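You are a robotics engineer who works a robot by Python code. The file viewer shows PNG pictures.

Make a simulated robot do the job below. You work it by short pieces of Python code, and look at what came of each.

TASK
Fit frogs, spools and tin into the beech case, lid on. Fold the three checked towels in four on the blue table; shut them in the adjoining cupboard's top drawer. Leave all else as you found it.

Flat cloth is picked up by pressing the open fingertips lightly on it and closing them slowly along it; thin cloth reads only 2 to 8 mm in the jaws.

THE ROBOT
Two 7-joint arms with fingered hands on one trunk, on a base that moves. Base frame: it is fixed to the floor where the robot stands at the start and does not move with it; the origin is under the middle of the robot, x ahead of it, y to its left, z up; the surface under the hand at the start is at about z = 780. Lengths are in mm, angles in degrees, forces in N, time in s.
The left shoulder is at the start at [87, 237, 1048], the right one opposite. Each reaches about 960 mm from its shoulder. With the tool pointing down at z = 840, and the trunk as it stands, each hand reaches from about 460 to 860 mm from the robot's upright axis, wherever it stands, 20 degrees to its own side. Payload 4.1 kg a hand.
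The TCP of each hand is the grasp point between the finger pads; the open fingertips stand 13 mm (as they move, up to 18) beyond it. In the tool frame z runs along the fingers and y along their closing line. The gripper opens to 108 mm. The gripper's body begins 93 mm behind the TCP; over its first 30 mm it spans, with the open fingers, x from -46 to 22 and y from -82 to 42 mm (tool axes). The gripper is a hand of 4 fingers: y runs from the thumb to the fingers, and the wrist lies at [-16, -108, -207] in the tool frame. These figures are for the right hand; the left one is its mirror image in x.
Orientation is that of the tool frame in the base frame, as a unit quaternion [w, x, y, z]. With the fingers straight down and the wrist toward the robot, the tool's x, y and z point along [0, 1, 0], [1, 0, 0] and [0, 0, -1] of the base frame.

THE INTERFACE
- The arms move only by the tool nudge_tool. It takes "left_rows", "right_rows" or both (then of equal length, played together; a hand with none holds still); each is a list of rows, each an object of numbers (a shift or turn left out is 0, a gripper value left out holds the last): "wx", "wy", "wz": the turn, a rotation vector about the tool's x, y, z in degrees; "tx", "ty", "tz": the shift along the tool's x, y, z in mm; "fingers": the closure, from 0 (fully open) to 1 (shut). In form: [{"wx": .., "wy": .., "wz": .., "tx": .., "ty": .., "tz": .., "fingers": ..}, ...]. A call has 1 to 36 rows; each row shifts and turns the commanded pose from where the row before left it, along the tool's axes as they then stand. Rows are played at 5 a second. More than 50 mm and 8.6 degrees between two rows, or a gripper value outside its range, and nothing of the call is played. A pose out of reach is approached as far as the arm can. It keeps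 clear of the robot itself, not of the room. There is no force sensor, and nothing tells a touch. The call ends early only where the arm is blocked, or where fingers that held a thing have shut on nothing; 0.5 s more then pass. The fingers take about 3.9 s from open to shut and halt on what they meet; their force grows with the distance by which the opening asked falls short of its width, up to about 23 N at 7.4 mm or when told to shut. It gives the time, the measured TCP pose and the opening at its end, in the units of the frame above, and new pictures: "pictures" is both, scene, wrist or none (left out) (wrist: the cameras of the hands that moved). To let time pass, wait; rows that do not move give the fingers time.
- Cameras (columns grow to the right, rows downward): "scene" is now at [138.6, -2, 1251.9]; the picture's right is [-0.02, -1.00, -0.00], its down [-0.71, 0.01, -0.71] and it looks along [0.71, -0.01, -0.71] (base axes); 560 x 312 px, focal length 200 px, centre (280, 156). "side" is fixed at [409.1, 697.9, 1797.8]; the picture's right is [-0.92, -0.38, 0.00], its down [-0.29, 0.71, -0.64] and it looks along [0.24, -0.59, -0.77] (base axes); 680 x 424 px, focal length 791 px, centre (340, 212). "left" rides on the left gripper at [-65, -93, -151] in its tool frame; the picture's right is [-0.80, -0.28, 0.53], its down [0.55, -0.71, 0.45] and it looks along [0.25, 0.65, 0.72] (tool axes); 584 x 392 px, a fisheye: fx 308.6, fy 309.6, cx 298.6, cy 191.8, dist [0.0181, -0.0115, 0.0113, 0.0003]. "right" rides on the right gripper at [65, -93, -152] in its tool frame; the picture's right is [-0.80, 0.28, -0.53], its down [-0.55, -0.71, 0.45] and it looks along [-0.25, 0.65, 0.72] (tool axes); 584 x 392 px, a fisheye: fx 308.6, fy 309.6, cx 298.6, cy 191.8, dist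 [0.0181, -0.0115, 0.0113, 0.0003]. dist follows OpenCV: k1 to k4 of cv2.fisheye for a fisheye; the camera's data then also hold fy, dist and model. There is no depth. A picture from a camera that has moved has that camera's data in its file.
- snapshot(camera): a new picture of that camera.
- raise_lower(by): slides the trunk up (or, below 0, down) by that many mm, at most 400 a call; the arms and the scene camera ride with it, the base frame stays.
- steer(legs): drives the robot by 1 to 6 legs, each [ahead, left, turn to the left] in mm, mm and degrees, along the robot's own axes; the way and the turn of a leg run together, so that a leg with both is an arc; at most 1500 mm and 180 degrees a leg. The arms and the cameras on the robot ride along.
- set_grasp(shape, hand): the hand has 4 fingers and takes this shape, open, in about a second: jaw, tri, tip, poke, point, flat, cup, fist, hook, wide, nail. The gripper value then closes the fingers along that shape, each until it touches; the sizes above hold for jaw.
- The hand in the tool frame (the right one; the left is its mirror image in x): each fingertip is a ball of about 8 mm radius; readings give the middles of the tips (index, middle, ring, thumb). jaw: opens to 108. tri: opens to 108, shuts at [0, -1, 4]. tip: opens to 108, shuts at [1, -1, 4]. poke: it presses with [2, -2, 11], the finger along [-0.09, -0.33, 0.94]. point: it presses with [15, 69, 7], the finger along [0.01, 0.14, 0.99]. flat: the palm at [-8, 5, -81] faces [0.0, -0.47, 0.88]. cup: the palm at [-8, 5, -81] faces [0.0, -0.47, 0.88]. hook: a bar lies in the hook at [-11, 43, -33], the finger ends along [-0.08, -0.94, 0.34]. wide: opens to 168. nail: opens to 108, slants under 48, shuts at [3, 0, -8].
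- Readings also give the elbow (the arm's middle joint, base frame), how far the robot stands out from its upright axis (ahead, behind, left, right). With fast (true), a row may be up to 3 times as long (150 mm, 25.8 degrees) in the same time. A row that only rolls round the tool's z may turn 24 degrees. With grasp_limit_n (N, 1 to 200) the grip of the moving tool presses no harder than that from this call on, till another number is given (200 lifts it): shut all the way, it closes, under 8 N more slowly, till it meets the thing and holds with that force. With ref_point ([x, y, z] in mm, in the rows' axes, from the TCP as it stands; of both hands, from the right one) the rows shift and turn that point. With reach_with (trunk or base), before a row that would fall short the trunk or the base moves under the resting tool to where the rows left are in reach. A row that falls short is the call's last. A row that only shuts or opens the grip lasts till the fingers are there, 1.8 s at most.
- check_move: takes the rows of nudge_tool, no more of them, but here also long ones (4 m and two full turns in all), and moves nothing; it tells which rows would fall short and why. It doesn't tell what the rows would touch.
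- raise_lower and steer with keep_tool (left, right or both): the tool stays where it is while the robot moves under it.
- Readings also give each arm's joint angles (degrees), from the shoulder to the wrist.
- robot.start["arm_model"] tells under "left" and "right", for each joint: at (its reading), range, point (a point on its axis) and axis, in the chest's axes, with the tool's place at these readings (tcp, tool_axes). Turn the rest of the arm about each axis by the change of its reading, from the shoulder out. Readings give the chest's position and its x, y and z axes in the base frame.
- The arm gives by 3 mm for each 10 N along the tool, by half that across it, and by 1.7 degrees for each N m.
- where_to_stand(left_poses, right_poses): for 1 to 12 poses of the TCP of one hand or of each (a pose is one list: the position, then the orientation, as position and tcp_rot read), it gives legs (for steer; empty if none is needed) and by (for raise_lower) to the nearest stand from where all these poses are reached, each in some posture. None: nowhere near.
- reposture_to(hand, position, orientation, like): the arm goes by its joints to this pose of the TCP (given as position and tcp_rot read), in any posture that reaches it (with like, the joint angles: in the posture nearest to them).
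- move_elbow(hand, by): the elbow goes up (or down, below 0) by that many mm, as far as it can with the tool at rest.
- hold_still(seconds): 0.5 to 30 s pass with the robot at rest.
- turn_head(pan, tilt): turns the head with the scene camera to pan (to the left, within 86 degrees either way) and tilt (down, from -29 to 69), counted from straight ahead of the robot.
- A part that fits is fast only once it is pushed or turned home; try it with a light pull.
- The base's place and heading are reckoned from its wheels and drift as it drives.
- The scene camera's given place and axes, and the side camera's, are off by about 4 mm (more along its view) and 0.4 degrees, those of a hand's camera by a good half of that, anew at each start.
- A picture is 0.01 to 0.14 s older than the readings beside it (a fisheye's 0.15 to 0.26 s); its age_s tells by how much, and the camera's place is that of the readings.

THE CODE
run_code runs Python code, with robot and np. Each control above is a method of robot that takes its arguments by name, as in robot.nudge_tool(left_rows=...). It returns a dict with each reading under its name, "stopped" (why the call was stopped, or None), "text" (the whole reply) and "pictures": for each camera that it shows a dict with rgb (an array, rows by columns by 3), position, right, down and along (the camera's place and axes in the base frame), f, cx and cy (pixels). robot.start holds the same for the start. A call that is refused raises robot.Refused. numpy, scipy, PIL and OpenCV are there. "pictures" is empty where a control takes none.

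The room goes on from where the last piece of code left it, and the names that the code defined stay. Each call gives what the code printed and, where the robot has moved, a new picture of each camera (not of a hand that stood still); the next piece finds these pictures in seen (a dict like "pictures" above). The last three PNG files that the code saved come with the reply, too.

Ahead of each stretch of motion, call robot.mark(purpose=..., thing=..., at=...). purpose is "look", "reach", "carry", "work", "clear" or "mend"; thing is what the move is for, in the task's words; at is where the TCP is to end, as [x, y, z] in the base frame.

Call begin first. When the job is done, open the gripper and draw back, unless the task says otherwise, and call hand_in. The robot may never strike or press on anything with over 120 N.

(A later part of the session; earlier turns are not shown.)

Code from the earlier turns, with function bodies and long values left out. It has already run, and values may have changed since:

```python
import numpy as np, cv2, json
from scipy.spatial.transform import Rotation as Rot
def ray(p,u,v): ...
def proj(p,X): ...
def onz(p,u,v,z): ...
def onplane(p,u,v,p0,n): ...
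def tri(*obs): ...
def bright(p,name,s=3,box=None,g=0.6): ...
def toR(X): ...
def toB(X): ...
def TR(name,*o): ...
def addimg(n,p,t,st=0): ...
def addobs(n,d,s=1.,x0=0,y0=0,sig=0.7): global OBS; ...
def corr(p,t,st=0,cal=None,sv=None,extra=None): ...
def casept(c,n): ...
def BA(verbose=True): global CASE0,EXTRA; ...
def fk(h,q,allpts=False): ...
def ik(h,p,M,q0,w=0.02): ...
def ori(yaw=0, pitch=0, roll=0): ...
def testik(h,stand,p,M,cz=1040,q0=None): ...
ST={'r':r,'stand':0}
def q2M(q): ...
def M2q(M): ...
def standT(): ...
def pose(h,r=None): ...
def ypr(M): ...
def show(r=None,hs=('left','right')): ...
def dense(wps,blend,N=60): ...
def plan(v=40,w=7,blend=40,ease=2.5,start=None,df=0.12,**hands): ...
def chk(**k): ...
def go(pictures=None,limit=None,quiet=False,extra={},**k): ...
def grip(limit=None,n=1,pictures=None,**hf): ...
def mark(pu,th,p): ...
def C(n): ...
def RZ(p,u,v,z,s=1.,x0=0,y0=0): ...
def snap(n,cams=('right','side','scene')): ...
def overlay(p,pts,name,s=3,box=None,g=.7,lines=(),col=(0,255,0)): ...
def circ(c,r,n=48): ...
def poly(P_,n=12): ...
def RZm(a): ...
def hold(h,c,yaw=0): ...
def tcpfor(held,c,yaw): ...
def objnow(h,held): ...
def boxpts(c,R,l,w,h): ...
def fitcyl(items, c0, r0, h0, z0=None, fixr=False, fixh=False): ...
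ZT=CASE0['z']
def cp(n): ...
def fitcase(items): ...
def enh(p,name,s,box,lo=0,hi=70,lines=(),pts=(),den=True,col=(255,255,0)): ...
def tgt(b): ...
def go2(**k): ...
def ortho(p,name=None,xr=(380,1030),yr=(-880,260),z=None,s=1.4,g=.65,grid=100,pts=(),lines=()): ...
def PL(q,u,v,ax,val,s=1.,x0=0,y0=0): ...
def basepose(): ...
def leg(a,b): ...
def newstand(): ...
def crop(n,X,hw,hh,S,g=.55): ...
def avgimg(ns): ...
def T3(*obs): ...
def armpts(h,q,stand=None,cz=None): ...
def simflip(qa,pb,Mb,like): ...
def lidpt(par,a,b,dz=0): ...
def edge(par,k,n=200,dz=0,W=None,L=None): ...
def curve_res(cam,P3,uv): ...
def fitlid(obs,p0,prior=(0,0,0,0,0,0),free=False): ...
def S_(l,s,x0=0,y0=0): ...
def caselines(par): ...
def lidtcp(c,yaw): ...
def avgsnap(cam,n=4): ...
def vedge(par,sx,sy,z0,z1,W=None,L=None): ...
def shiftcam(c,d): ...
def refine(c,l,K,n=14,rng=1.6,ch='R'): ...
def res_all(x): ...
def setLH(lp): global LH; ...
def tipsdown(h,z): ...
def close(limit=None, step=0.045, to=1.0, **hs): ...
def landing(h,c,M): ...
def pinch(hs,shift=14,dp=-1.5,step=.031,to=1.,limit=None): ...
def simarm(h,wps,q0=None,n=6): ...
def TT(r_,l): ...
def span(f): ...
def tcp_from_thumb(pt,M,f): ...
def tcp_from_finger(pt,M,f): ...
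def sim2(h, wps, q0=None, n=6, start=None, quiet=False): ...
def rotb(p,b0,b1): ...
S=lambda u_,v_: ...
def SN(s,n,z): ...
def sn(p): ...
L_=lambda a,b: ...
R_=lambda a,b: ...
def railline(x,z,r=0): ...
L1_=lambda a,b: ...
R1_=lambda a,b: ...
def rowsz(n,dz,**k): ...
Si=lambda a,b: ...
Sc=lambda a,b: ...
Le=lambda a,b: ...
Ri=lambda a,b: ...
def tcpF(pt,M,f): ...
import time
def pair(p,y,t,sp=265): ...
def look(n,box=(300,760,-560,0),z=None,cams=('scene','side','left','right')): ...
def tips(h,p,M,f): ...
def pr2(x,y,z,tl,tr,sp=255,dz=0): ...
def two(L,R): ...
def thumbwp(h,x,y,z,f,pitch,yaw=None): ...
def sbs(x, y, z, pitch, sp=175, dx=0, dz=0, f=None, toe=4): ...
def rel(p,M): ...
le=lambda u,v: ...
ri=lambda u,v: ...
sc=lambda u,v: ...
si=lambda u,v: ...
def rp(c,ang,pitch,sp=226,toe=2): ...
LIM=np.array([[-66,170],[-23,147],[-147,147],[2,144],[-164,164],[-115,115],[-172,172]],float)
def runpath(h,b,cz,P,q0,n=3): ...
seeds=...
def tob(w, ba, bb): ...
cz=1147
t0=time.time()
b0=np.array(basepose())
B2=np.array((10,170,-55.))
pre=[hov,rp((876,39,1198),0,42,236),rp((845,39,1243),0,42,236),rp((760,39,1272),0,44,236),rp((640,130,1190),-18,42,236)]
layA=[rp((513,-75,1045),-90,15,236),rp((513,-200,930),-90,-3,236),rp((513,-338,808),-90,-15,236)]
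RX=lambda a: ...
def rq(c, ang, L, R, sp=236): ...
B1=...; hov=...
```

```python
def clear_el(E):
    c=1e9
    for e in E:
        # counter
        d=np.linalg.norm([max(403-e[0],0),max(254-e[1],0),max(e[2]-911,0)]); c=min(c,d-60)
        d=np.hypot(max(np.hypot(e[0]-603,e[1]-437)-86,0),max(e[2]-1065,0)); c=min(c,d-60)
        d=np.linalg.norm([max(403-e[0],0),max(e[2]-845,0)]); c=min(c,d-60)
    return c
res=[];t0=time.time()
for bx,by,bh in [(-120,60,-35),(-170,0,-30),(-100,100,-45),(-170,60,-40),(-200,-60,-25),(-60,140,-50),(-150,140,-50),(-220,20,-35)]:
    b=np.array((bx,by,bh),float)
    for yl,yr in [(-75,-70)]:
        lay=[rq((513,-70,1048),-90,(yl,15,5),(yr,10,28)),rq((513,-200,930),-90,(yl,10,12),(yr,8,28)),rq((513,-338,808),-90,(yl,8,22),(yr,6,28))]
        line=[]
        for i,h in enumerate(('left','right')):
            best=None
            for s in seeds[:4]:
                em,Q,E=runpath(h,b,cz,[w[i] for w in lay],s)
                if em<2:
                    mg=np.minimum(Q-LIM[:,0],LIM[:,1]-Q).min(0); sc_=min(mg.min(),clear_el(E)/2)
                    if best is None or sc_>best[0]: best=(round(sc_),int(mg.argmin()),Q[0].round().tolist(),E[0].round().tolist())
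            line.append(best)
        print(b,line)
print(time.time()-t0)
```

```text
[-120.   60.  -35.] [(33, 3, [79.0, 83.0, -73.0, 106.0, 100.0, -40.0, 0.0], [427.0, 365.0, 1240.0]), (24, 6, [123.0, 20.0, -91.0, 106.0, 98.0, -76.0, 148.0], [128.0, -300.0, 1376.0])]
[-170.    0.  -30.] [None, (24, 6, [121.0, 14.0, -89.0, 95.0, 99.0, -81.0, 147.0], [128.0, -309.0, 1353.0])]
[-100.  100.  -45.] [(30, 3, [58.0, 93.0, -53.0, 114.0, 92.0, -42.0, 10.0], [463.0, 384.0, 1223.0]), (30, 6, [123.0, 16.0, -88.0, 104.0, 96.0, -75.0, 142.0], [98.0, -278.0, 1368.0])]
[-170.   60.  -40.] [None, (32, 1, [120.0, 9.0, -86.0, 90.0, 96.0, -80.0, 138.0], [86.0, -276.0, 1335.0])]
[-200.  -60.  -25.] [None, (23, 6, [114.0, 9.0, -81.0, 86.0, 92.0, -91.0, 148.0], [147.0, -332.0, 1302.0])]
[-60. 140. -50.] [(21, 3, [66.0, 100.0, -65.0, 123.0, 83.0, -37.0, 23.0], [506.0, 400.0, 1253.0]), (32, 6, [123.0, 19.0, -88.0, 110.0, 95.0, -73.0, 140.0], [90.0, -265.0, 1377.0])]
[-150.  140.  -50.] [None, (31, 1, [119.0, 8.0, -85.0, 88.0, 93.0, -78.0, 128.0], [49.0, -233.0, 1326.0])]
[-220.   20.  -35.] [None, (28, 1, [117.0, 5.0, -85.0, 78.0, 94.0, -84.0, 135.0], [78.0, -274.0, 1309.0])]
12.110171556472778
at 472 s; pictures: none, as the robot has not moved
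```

```python
B1=np.array((-45,60,-8.)); B2=np.array((-100,100,-45.))
yl,yr=-75,-70
hov=rp((790,39,1262),0,42,236)
pre=[hov,rp((876,39,1198),0,42,236),rp((845,39,1243),0,42,236),rp((760,39,1272),0,42,236),rq((635,130,1215),-25,(-22,32,0),(-20,30,8))]
lay=[rq((513,-70,1048),-90,(yl,15,5),(yr,10,28)),rq((513,-200,930),-90,(yl,10,12),(yr,8,28)),rq((513,-338,808),-90,(yl,8,22),(yr,6,28))]
for i,h in enumerate(('left','right')):
    for q0 in ([[70,88,-54,119,29,-69,80],[90,70,-75,100,29,-60,80]] if h=='left' else [[105,25,-80,80,30,-45,85],[115,30,-95,80,30,-40,95]]):
        print('..')
        wps=[(B1,cz)+w[i] for w in pre]+[(B2,cz)+tob(pre[-1][i],B1,B2)]+[(B2,cz)+w[i] for w in lay]
        sim2(h,wps,q0=q0,start=(B1,cz)+hov[i],n=4)
```

```text
..
left [ 790.  157. 1262.] q [ 84.  58. -62. 100.  25. -70.  75.] e 0.0 el [ 414.  457. 1221.] wr [ 572.  181. 1343.]
left [ 876.  157. 1198.] q [ 81.  50. -65.  82.  19. -56.  75.] e 0.0 el [ 435.  419. 1183.] wr [ 658.  181. 1279.]
left [ 845.  157. 1243.] q [ 84.  53. -64.  88.  23. -62.  73.] e 0.0 el [ 428.  432. 1209.] wr [ 627.  181. 1324.]
left [ 760.  157. 1272.] q [ 85.  60. -61. 106.  26. -74.  76.] e 0.0 el [ 407.  468. 1228.] wr [ 542.  181. 1353.]
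left [ 685.  237. 1215.] q [ 75.  83. -57. 120.  50. -49.  61.] e 0.0 el [ 300.  585. 1236.] wr [ 504.  327. 1333.]
left [ 589. -198. 1215.] q [ 75.  83. -57. 120.  50. -49.  61.] e 0.0 el [ 491.  312. 1236.] wr [ 500.  -17. 1333.]
left [ 631.  -70. 1048.] q [ 67.  95. -63. 115.  93. -39.  10.] e 0.0 el [ 460.  383. 1240.] wr [ 606.   71. 1233.]
left [ 631. -200.  930.] q [ 70.  68. -72.  99.  76. -49.  20.] e 0.0 el [ 514.  229. 1167.] wr [ 610. -100. 1140.]
left [ 631. -338.  808.] q [ 74.  34. -78.  55.  79. -54.   7.] e 0.0 el [ 463.   20. 1098.] wr [ 611. -284. 1035.]
..
left [ 790.  157. 1262.] q [ 93.  62. -75. 101.  27. -65.  83.] e 0.0 el [ 400.  464. 1264.] wr [ 572.  181. 1343.]
left [ 876.  157. 1198.] q [ 88.  53. -78.  83.  21. -53.  84.] e 0.0 el [ 429.  426. 1221.] wr [ 658.  181. 1279.]
left [ 845.  157. 1243.] q [ 91.  57. -77.  89.  26. -58.  82.] e 0.0 el [ 418.  439. 1249.] wr [ 627.  181. 1324.]
left [ 760.  157. 1272.] q [ 94.  64. -75. 107.  29. -69.  84.] e 0.0 el [ 391.  476. 1273.] wr [ 542.  181. 1353.]
left [ 685.  237. 1215.] q [ 88.  87. -74. 120.  48. -42.  67.] e 0.0 el [ 285.  584. 1273.] wr [ 504.  327. 1333.]
left [ 589. -198. 1215.] q [ 88.  87. -74. 120.  48. -42.  67.] e 0.0 el [ 479.  320. 1273.] wr [ 500.  -17. 1333.]
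left [ 631.  -70. 1048.] q [ 82.  96. -82. 115.  95. -35.   9.] e 0.0 el [ 455.  379. 1266.] wr [ 606.   71. 1233.]
left [ 631. -200.  930.] q [ 81.  70. -88.  99.  80. -41.  22.] e 0.0 el [ 511.  222. 1212.] wr [ 610. -100. 1140.]
left [ 631. -338.  808.] q [ 79.  35. -89.  56.  88. -49.   8.] e 0.0 el [ 463.   14. 1124.] wr [ 611. -284. 1035.]
..
right [ 790.  -79. 1262.] q [101.  44. -83.  87.  29. -52.  84.] e 0.0 el [ 342. -347. 1284.] wr [ 572. -103. 1343.]
right [ 876.  -79. 1198.] q [ 96.  33. -85.  64.  26. -39.  83.] e 0.0 el [ 377. -290. 1233.] wr [ 658. -103. 1279.]
right [ 845.  -79. 1243.] q [ 99.  37. -84.  72.  30. -45.  82.] e 0.0 el [ 363. -310. 1265.] wr [ 627. -103. 1324.]
right [ 760.  -79. 1272.] q [102.  47. -82.  94.  30. -56.  86.] e 0.0 el [ 329. -363. 1295.] wr [ 542. -103. 1353.]
right [ 585.   23. 1215.] q [ 109.   36.  -77.  116.   51. -103.  115.] e 0.0 el [ 350. -282. 1329.] wr [ 394.   58. 1346.]
right [ 381. -309. 1215.] q [ 109.   36.  -77.  116.   51. -103.  115.] e 0.0 el [  10. -411. 1329.] wr [ 249. -166. 1346.]
right [ 395.  -70. 1048.] q [ 100.   10.  -66.  104.   79. -104.  140.] e 0.0 el [ 130. -319. 1226.] wr [ 331.  -43. 1272.]
right [ 395. -200.  930.] q [ 86.  21. -76. 105.  67. -92. 129.] e 0.0 el [  70. -402. 1148.] wr [ 333. -181. 1155.]
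right [ 395. -338.  808.] q [ 75.  28. -82.  92.  59. -76. 113.] e 0.0 el [  15. -438. 1085.] wr [ 336. -327. 1034.]
..
right [ 790.  -79. 1262.] q [110.  45. -99.  87.  31. -46.  97.] e 0.0 el [ 324. -337. 1336.] wr [ 572. -103. 1343.]
right [ 876.  -79. 1198.] q [ 103.   34. -100.   64.   27.  -35.   96.] e 0.0 el [ 370. -284. 1273.] wr [ 658. -103. 1279.]
right [ 845.  -79. 1243.] q [ 108.   38. -100.   73.   32.  -39.   94.] e 0.0 el [ 351. -303. 1310.] wr [ 627. -103. 1324.]
right [ 760.  -79. 1272.] q [112.  49. -99.  94.  31. -49.  98.] e 0.0 el [ 309. -352. 1350.] wr [ 542. -103. 1353.]
right [ 585.   23. 1215.] q [123.  39. -93. 117.  59. -90. 124.] e 0.0 el [ 308. -269. 1405.] wr [ 394.   58. 1346.]
right [ 381. -309. 1215.] q [123.  39. -93. 117.  59. -90. 124.] e 0.0 el [ -16. -375. 1405.] wr [ 249. -166. 1346.]
right [ 395.  -70. 1048.] q [114.  15. -79. 104.  90. -86. 142.] e 0.0 el [ 111. -304. 1318.] wr [ 331.  -43. 1272.]
right [ 395. -200.  930.] q [100.  24. -91. 106.  76. -76. 135.] e 0.0 el [  74. -390. 1240.] wr [ 333. -181. 1155.]
right [ 395. -338.  808.] q [ 87.  29. -99.  93.  68. -62. 119.] e 0.0 el [  34. -434. 1158.] wr [ 336. -327. 1034.]
at 472 s; pictures: none, as the robot has not moved
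```

```python
mark('reach','red checked towel',(876,-79,1198))
b0=np.array(basepose())
wl=tob(hov[0],B1,b0); wr=tob(hov[1],B1,b0); print(wl[0],wr[0])
go2(left=[(pose('left')[0]+[5,-6,120],ori(-5,42,0),.62),wl+(.6,)],right=[(pose('right')[0]+[12,-8,120],ori(0,42,0),.62),wr+(.6,)],v=[35,45],blend=60)
for h,zt in (('left',1240),('right',1320)):
    z=toR(ST['r'][h+'_elbow'])[2] if (h+'_elbow') in ST['r'] else None
    print(h,z)
print([k for k in ST['r'].keys()])
```

```text
[ 557.9  218.3 1262. ] [ 574.4  -17.1 1262. ]
left [ 556.7  217.  1262.9] ypr [ 1.6 42.3  0.5] w 42.2 q [ 68.6  33.1 -22.4  97.8   7.7 -83.   41.9] elb [ 184.1  388.5 1083. ]
right [ 572.7  -17.2 1263.1] ypr [ 5.9 42.4  0.1] w 42.6 q [ 76.7  18.1 -26.6  83.9   9.  -71.9  39.5] elb [ 165.5 -212.6 1102. ]
t 475.4 stopped None chest [-260.9   62.8 1148.1]
left 1082.9999999999998
right 1101.9999999999998
['stopped', 'text', 'time', 'left_position', 'left_tcp_rot', 'left_grip_width', 'left_shape', 'left_fingertips', 'left_joint angles', 'left_elbow', 'right_position', 'right_tcp_rot', 'right_grip_width', 'right_shape', 'right_fingertips', 'right_joint angles', 'right_elbow', "left joints allow a turn about the tool's z of", "right joints allow a turn about the tool's z of", 'trunk travel left (down, up)', 'robot x, y, heading', 'stands out', 'chest position', 'chest axes', 'head pan, tilt', 'pictures']
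at 475 s; pictures: scene, right, left, side
```

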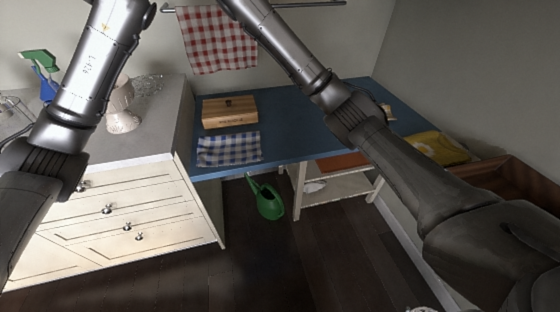

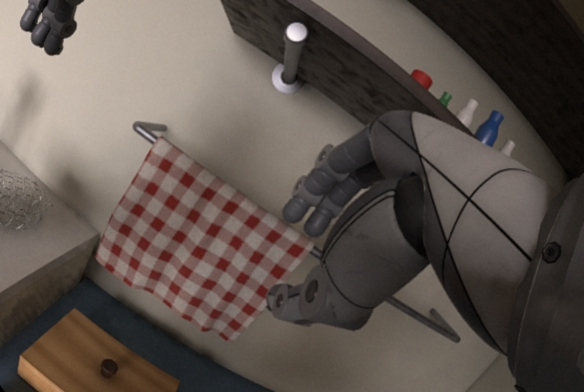

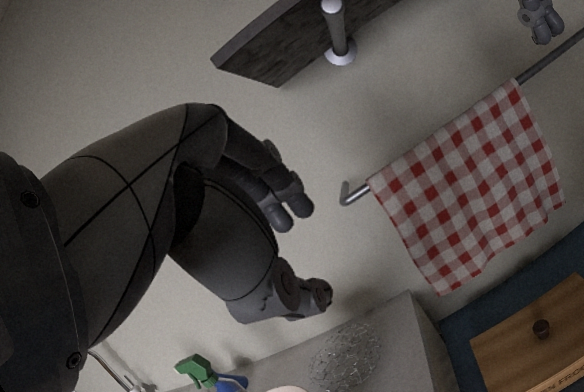

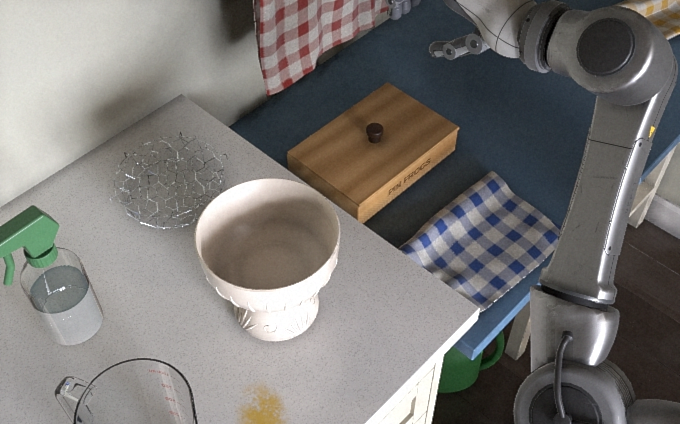

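```python
r=robot.move_elbow(hand='left',by=160);ST['r']=r;print(r['stopped'])
r=robot.move_elbow(hand='right',by=220);ST['r']=r;print(r['stopped']); show()
r=robot.steer(legs=[leg(basepose(),B1)]);ST['r']=r;newstand(); print(basepose(),r['stopped']); show()
look('m0')
bright(C('m0le'),'a.png',2.4,None,.55)
bright(C('m0ri'),'b.png',2.4,None,.6)
bright(C('m0sc'),'c.png',2.4,None,.7)
```

```text
None
None
left [ 556.6  216.8 1262.4] ypr [ 1.5 42.3  0.5] w 42.2 q [ 90.2  61.4 -69.2 102.5  26.  -68.5  80. ] elb [ 131.9  500.3 1252. ]
right [ 572.8  -17.3 1263.9] ypr [ 5.9 42.4  0.1] w 42.6 q [109.7  46.7 -94.6  89.2  30.  -48.8  94.2] elb [ 107.6 -315.3 1332. ]
t 478.9 stopped None chest [-261.4   62.7 1148.4]
[-47.5  67.3  -7.8] None
left [ 792.1  154.7 1262.7] ypr [-2.5 42.3  0.5] w 42.2 q [ 90.8  59.3 -69.9 100.1  26.1 -68.3  79.4] elb [ 394.8  453.  1251. ]
right [ 792.4  -79.5 1262.5] ypr [ 2.2 42.1  0.1] w 42.6 q [108.6  46.9 -94.5  87.6  30.2 -46.9  93.7] elb [ 309.1 -349.2 1326. ]
t 481.7 stopped None chest [ -42.5   66.7 1147.2]
at 482 s; pictures: scene, right, left, side, a.png, b.png, c.png
```

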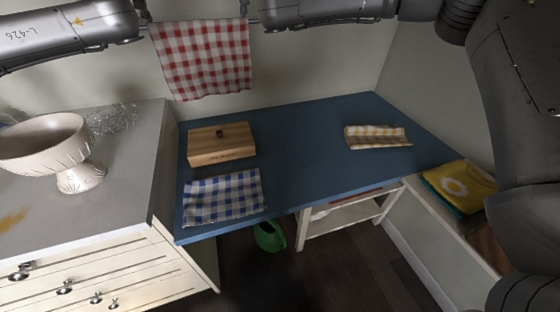

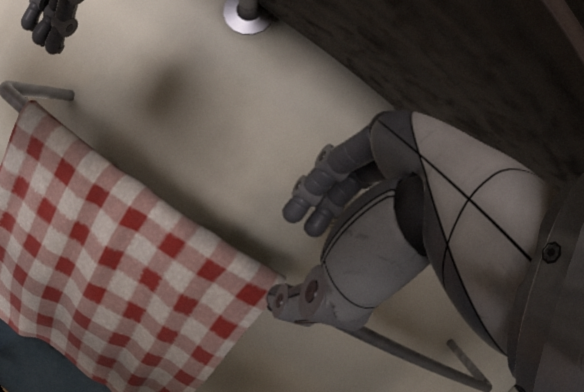

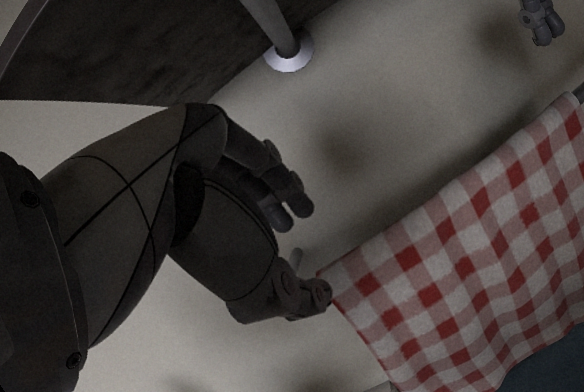

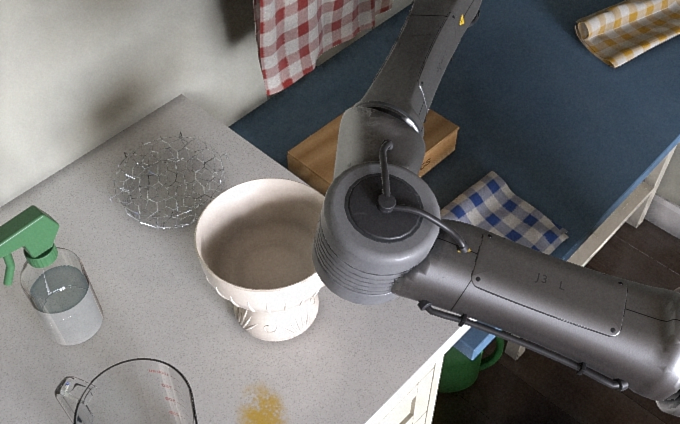

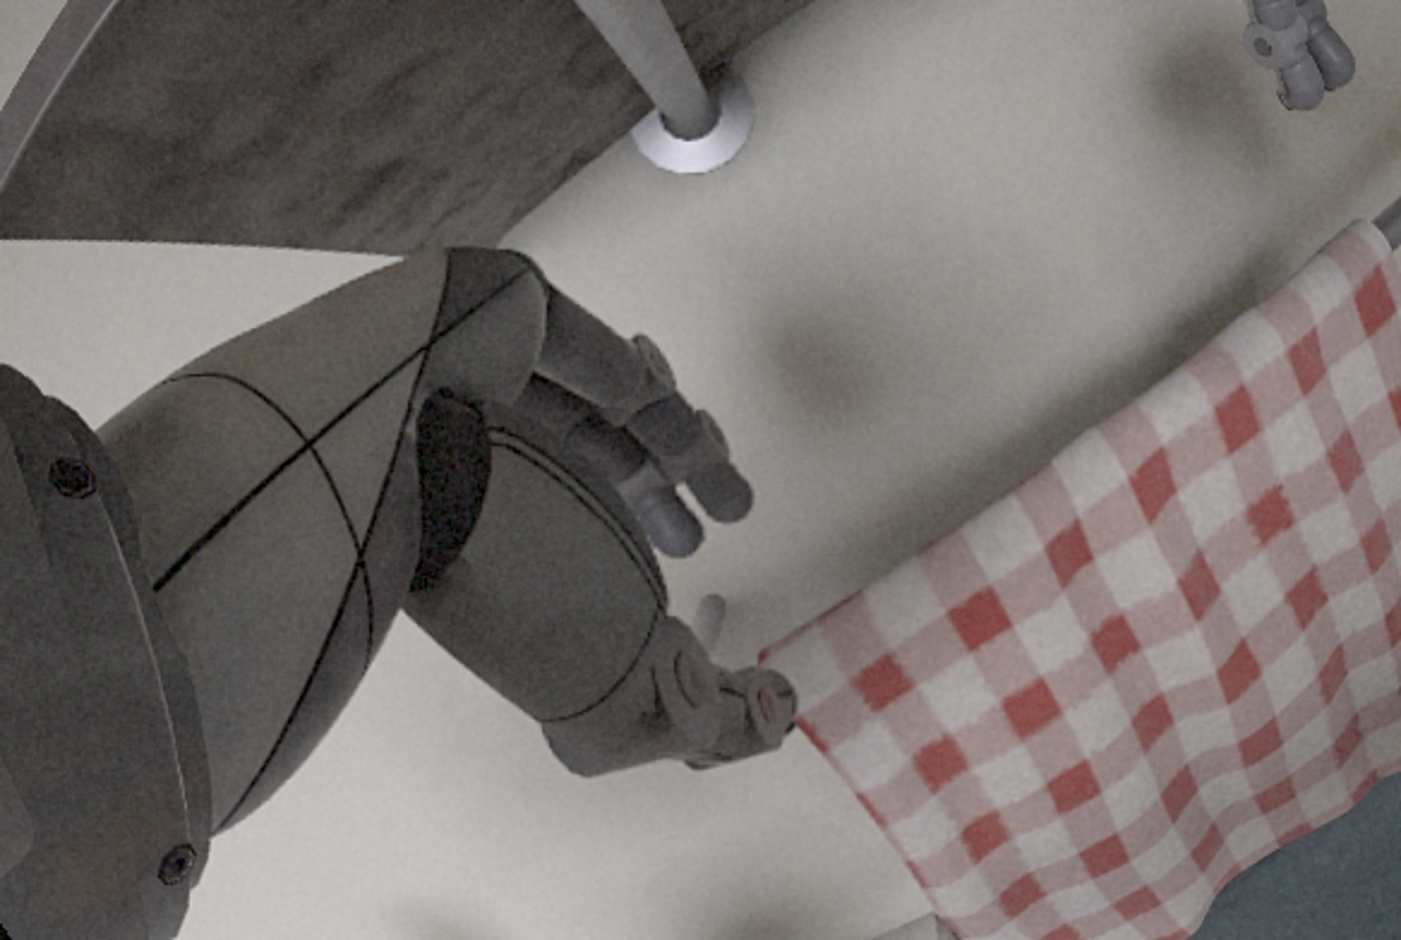

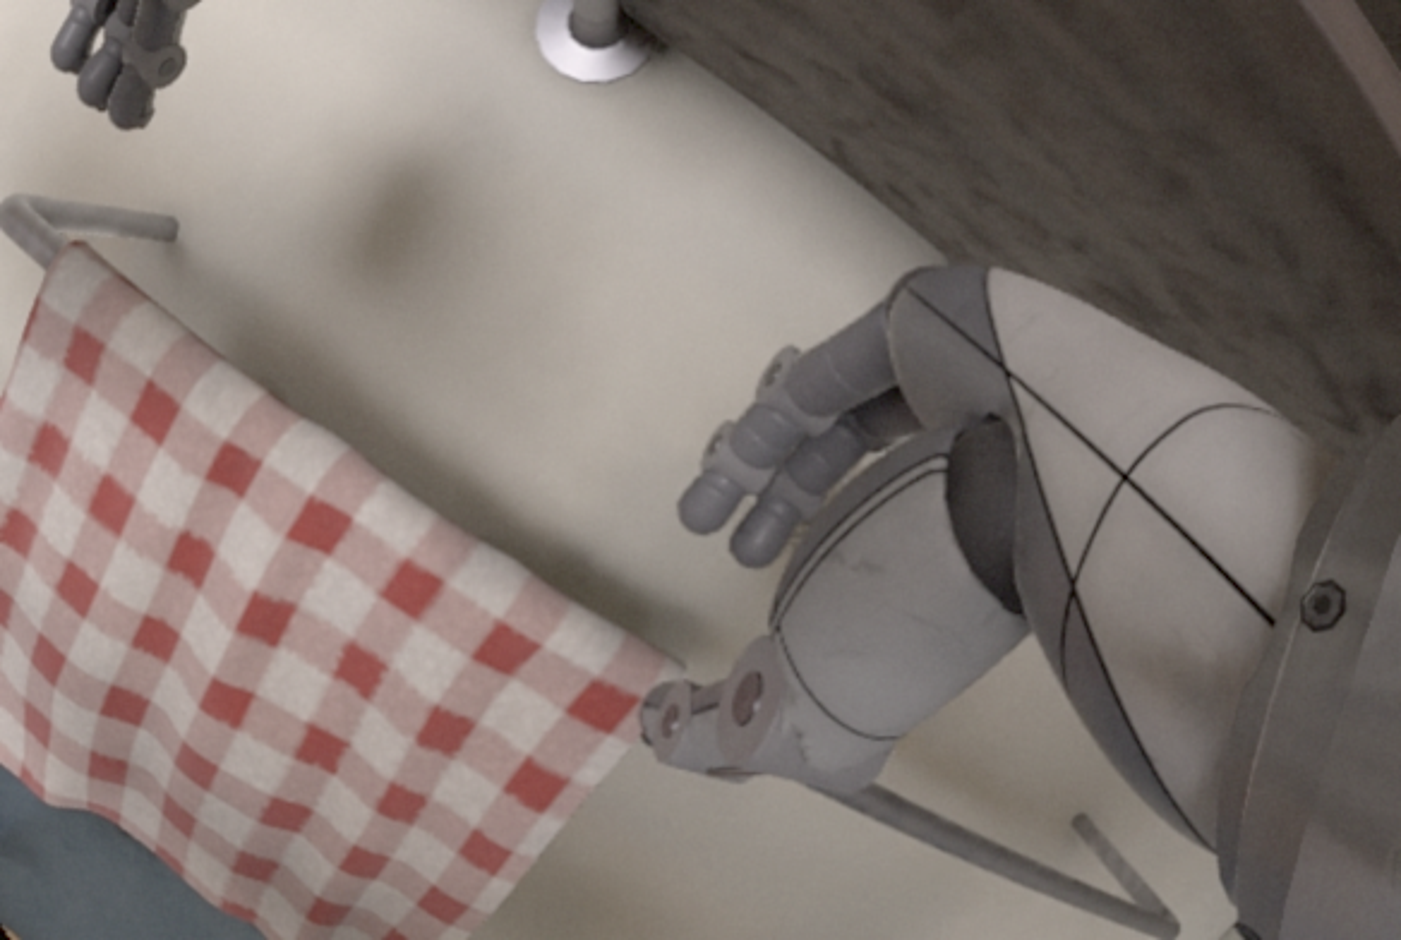

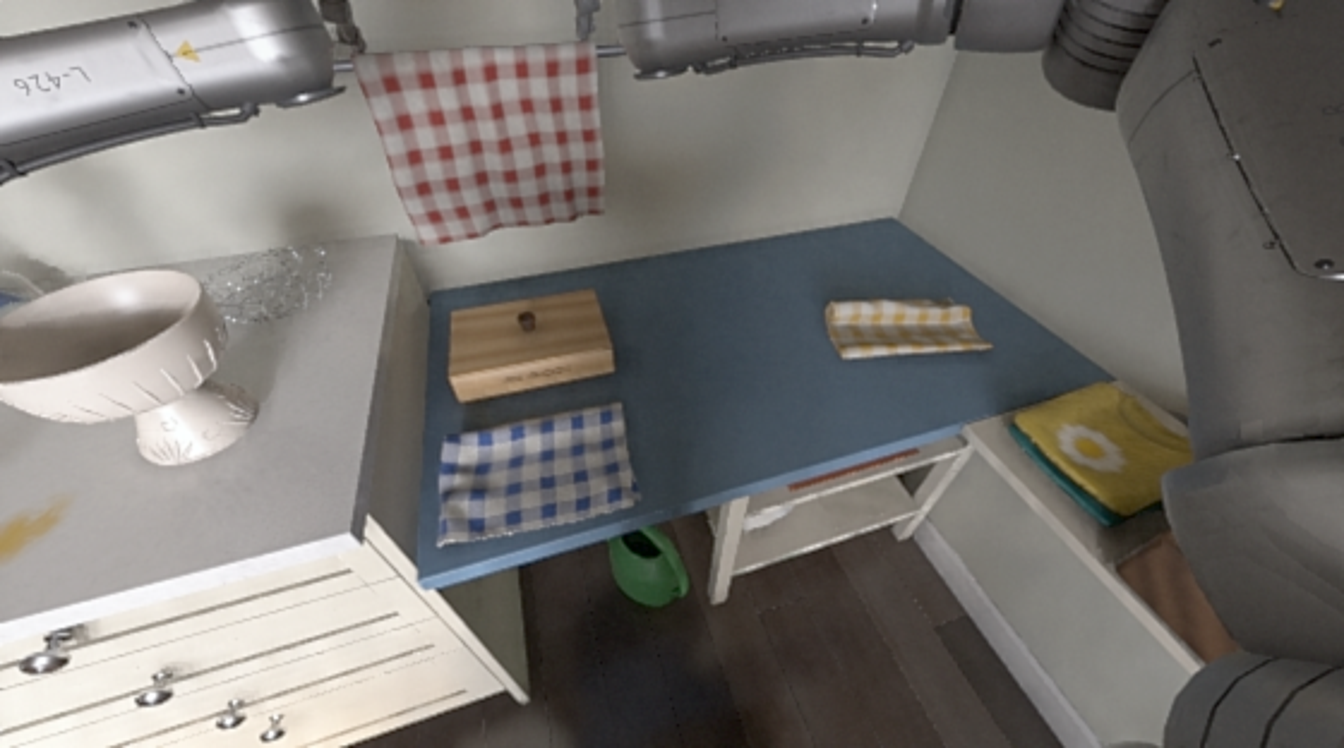

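```python
le=lambda u,v:('m0le',u,v,2.4,0,0); ri=lambda u,v:('m0ri',u,v,2.4,0,0)
for a,b in [((880,681),(83,354)),((978,617),(153,408)),((1068,550),(233,466)),((1150,481),(320,527)),((1236,418),(413,587)),((1305,359),(506,650)),((1374,298),(604,707))]:
    print(T3(le(*a),ri(*b)))
print('top L',T3(le(762,653),ri(75,241)),'top R',T3(le(1360,222),ri(680,664)))
for x in (866,872,878):
    print(x,PL(C('m0le'),1392,225,0,x,2.4),PL(C('m0ri'),52,255,0,x,2.4),PL(C('m0ri'),900,820,0,x,2.4),PL(C('m0sc'),600,50,0,x,2.4),PL(C('m0sc'),350,66,0,x,2.4))
print('table',RZ(C('m0sc'),420,580,ZT,2.4),RZ(C('m0sc'),962,425,ZT,2.4))
```

```text
(array([ 857.3,  147. , 1188.3]), [2.0, 2.0])
(array([ 853.1,  104.9, 1191.9]), [1.6, 1.6])
(array([ 854.7,   66. , 1193. ]), [1.8, 1.8])
(array([ 857.2,   27.4, 1193.8]), [2.7, 2.7])
(array([ 854. ,  -11.9, 1195.5]), [1.5, 1.5])
(array([ 856.2,  -51. , 1194.1]), [2.4, 2.4])
(array([ 851.9,  -90.8, 1196.4]), [2.2, 2.2])
top L (array([ 861. ,  176.9, 1220.3]), [2.1, 2.1]) top R (array([ 860.2, -106.7, 1221.4]), [1.2, 1.2])
866 [ 866.  -127.2 1210.5] [ 866.   190.2 1205.1] [ 866.  -237.7 1203.1] [ 866.  -119.2 1204.9] [ 866.   193.4 1203.6]
872 [ 872.  -132.6 1208.1] [ 872.   195.3 1202.6] [ 872.  -243.  1200.5] [ 872.  -120.4 1203.8] [ 872.   194.7 1202.4]
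878 [ 878.  -138.  1205.6] [ 878.   200.5 1200. ] [ 878.  -248.2 1197.8] [ 878.  -121.5 1202.6] [ 878.   195.9 1201.3]
table [399.7 235.7 782.6] [ 397.  -545.   782.6]
at 482 s; pictures: none, as the robot has not moved
```

```python
ML=ori(-2,42,0);MR=ori(2,42,0)
pL=np.array([872.5,155,1199.]);pR=np.array([872.5,-82,1199.])
go2(left=[(pL-ML[:,2]*45,ML,.6),(pL,ML,.66)],right=[(pR-MR[:,2]*45,MR,.6),(pR,MR,.66)],v=[20,12],blend=15)
look('m1',cams=('left','right','scene'))
bright(C('m1le'),'a.png',4,(230,110,480,340),.5)
bright(C('m1ri'),'b.png',4,(150,110,400,340),.55)
print(ST['r']['left_fingertips'],ST['r']['right_fingertips'])
```

```text
left [ 871.   155.7 1198.8] ypr [-1.8 42.  -0.1] w 36.5 q [ 85.9  52.1 -71.7  83.7  20.1 -56.5  79.9] elb [ 417.5  420.9 1210. ]
right [ 871.3  -81.8 1199. ] ypr [ 2.2 42.3  0.1] w 37.4 q [101.3  36.6 -94.8  67.5  25.4 -36.6  93.3] elb [ 350.9 -303.7 1267. ]
t 484.8 stopped None chest [ -42.3   67.3 1147.1]
[[-7.8, 26.0, 3.9], [10.0, 26.4, 3.7], [28.5, 27.2, 0.6], [2.1, -27.2, 3.2]] [[9.2, 26.3, 3.5], [-9.0, 25.8, 4.1], [-26.9, -6.5, -59.0], [-2.4, -26.8, 2.4]]
at 485 s; pictures: scene, right, left, side, a.png, b.png
```

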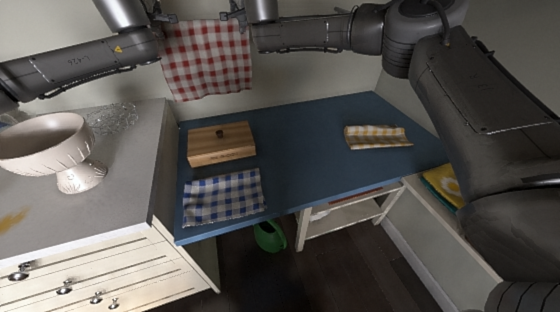

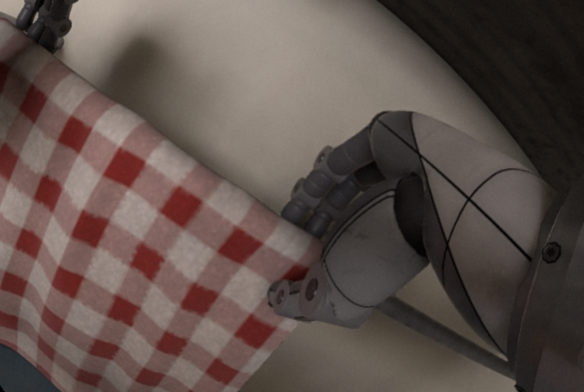

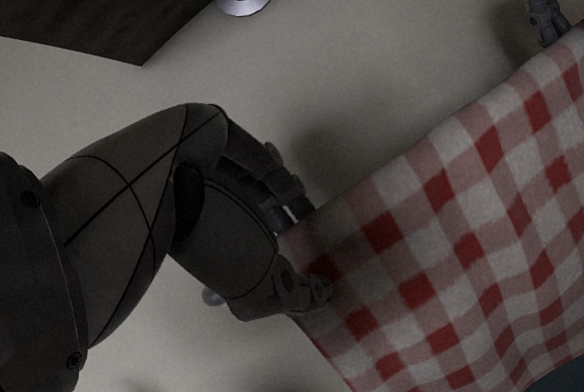

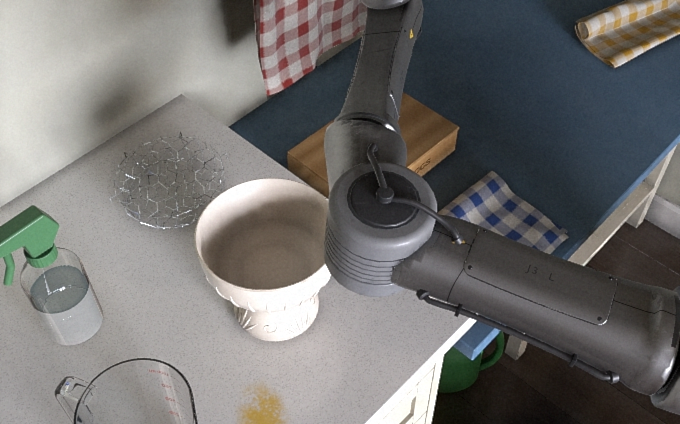

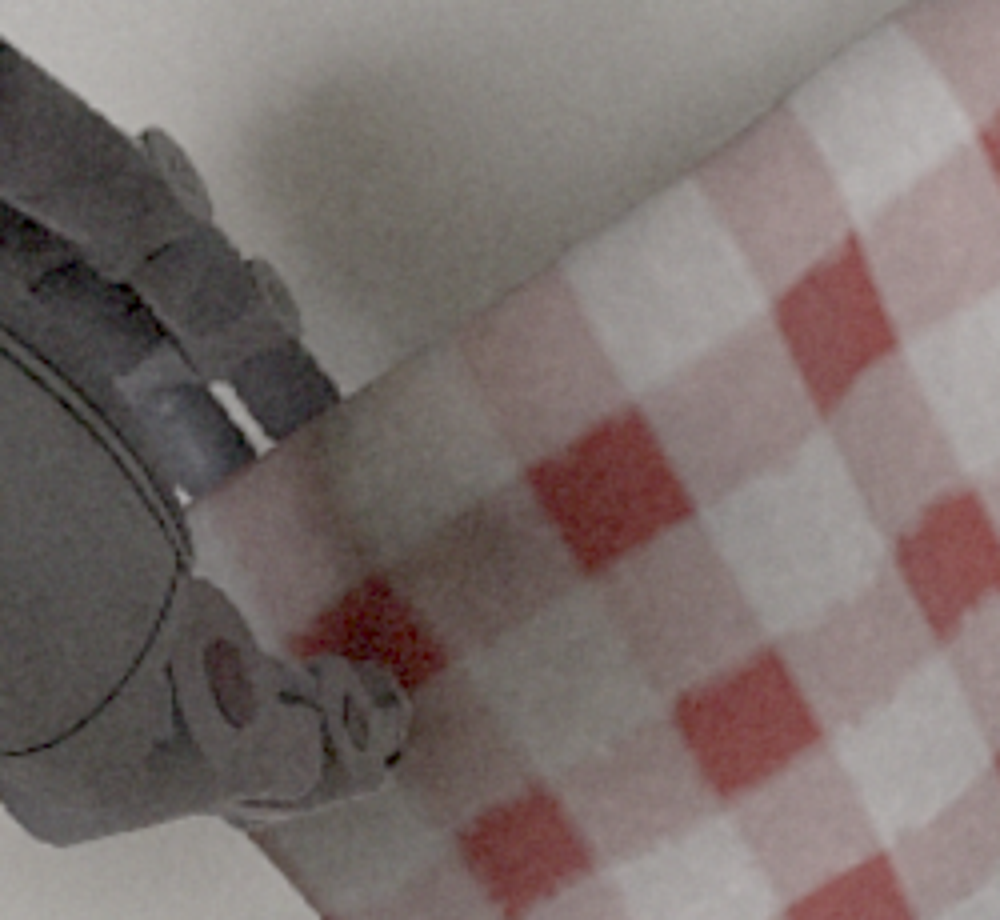

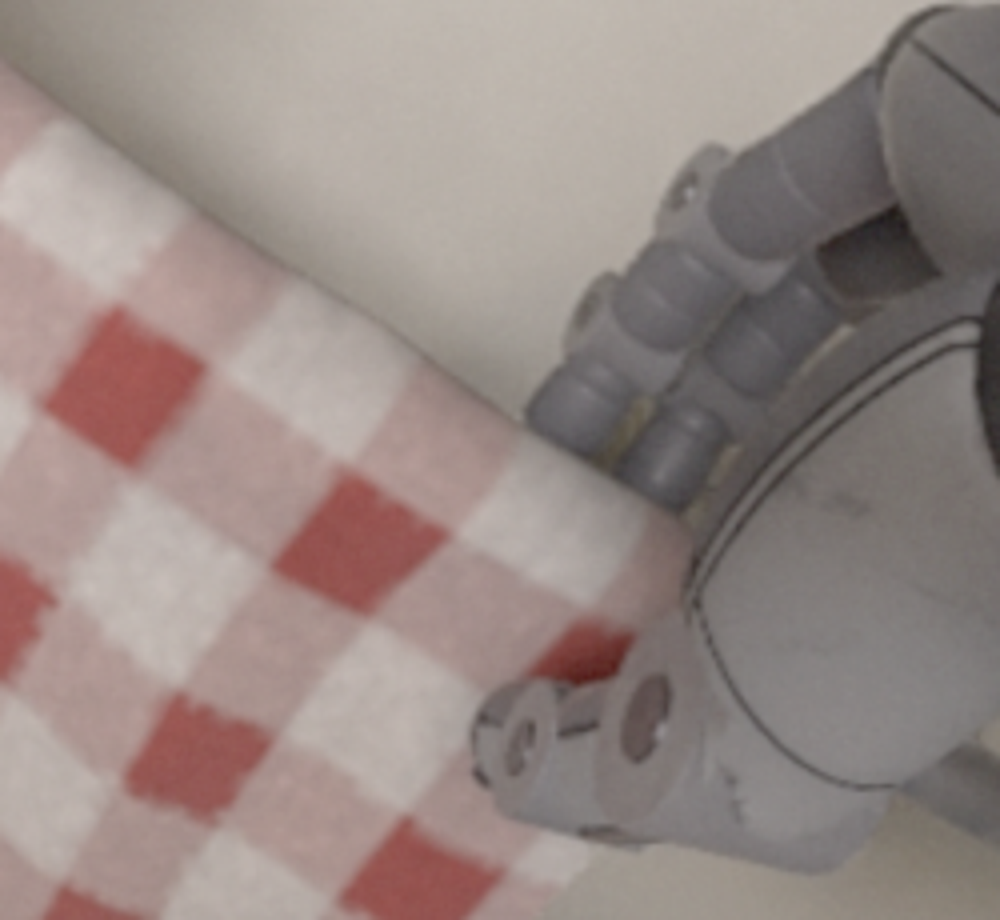

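```python
mark('work','red checked towel',pR)
close(limit=8,step=.04,left=1,right=1)
```

```text
left w 19.2 [[-10.1, 18.3, 5.0], [10.3, 20.1, 4.9], [27.6, 17.8, 0.3], [-1.0, -11.6, 2.1]] [ 872.2  156.1 1200.7] None 488.1
right w 19.2 [[8.9, 19.2, 5.2], [-8.8, 20.3, 5.2], [-26.3, -5.0, -70.7], [0.9, -11.8, 2.0]] [ 871.5  -82.4 1201.6] None 488.1
at 488 s; pictures: scene, right, left, side
```

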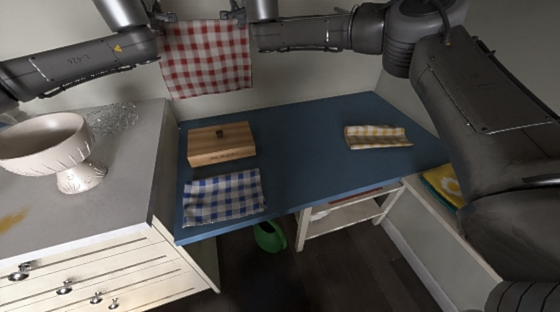

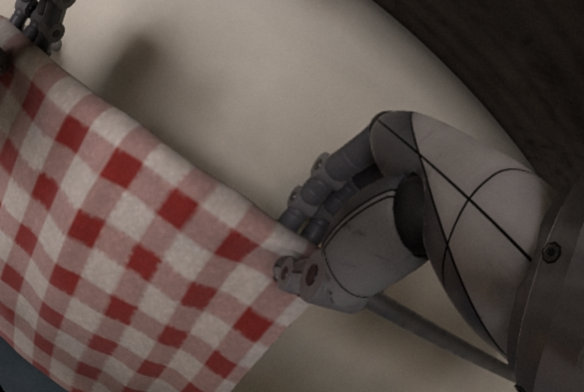

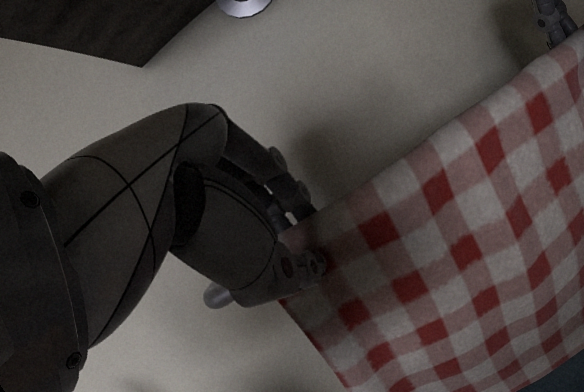

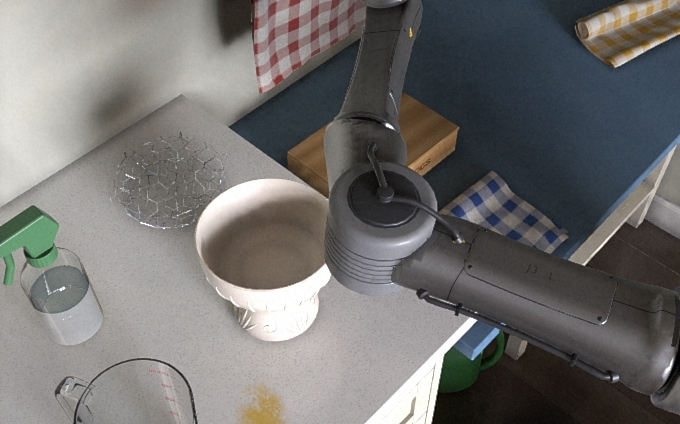

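```python
rows=[dict(tz=-2.3,fingers=1.)]*6
r=robot.nudge_tool(left_rows=rows,right_rows=rows);ST['r']=r;show(); print(r['left_fingertips'],r['right_fingertips'])
```

```text
left [ 861.3  155.7 1210.3] ypr [-1.8 42.  -0.3] w 13.8 q [ 86.5  52.9 -71.2  85.7  21.  -58.1  79.4] elb [ 415.1  424.3 1215. ]
right [ 861.6  -82.5 1210.4] ypr [ 2.1 42.2  0. ] w 13.4 q [102.2  38.  -94.4  70.   26.2 -38.   92.8] elb [ 346.1 -310.9 1274.9]
t 489.9 stopped None chest [ -43.3   67.3 1147.1]
[[-8.7, 10.2, 3.1], [10.4, 13.2, 3.5], [27.9, 13.8, -0.4], [-2.3, -6.5, 0.6]] [[8.8, 12.4, 1.8], [-9.3, 11.1, 2.0], [-26.3, -5.0, -70.7], [1.8, -5.9, 0.8]]
at 490 s; pictures: scene, right, left, side
```

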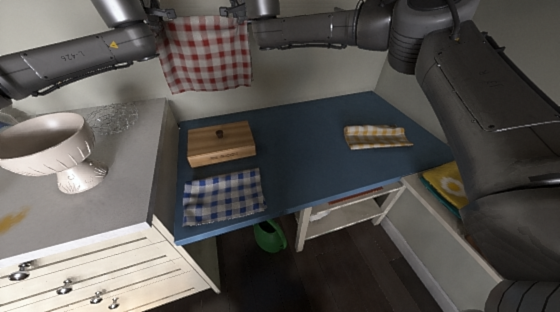

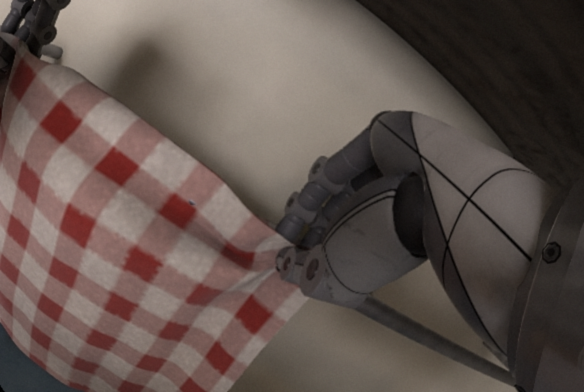

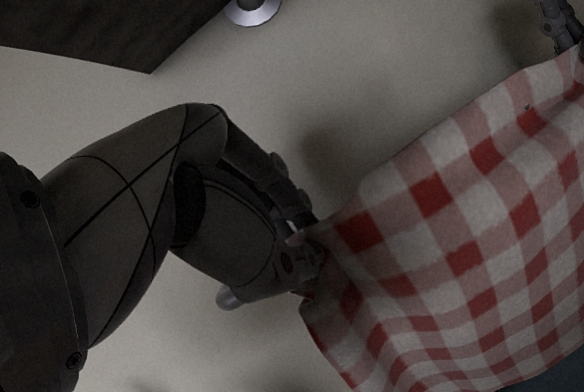

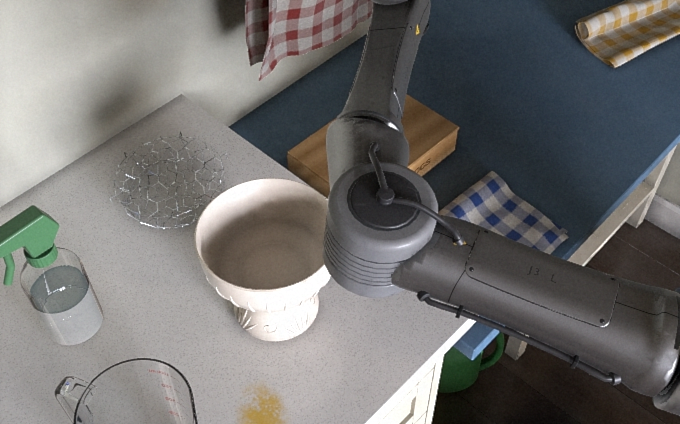

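```python
mark('carry','red checked towel',(395,-338,808))
W=[rp((842,36.5,1243),0,42,237),rp((760,36.5,1272),0,42,237),rp((640,50,1258),-4,40,237)]
go2(left=[w[0]+(1.,) for w in W],right=[w[1]+(1.,) for w in W],v=[12,22,26],blend=30,limit=200)
print(ST['r']['left_fingertips'],ST['r']['right_fingertips'])
look('m2')
bright(C('m2sc'),'a.png',4,(100,0,400,220),.7)
bright(C('m2si'),'b.png',3,(280,0,680,330),.7)
a=np.concatenate([np.asarray(C('m2le')['rgb']),np.asarray(C('m2ri')['rgb'])],1)
bright({'rgb':a},'c.png',1.4,None,.6)
```

```text
left [ 649.3  167.9 1256.2] ypr [-6.  40.1  0.3] w 5.8 q [ 89.4  71.2 -65.  128.2  32.1 -80.6  84.6] elb [ 347.4  517.5 1263. ]
right [ 631.7  -68.4 1256.8] ypr [-2.3 40.   0.2] w 6.7 q [114.6  57.8 -93.6 120.9  33.4 -71.2 103.2] elb [ 254.1 -396.3 1364. ]
t 493.6 stopped None chest [ -43.8   67.3 1146.8]
[[-8.3, 11.4, 4.2], [9.5, 8.9, 1.6], [27.0, 1.9, -1.7], [-2.3, -3.9, 1.2]] [[8.9, 11.2, 4.2], [-9.1, 9.1, 4.0], [-26.3, -5.0, -70.7], [2.2, -4.9, 0.5]]
at 495 s; pictures: scene, right, left, side, a.png, b.png, c.png
```

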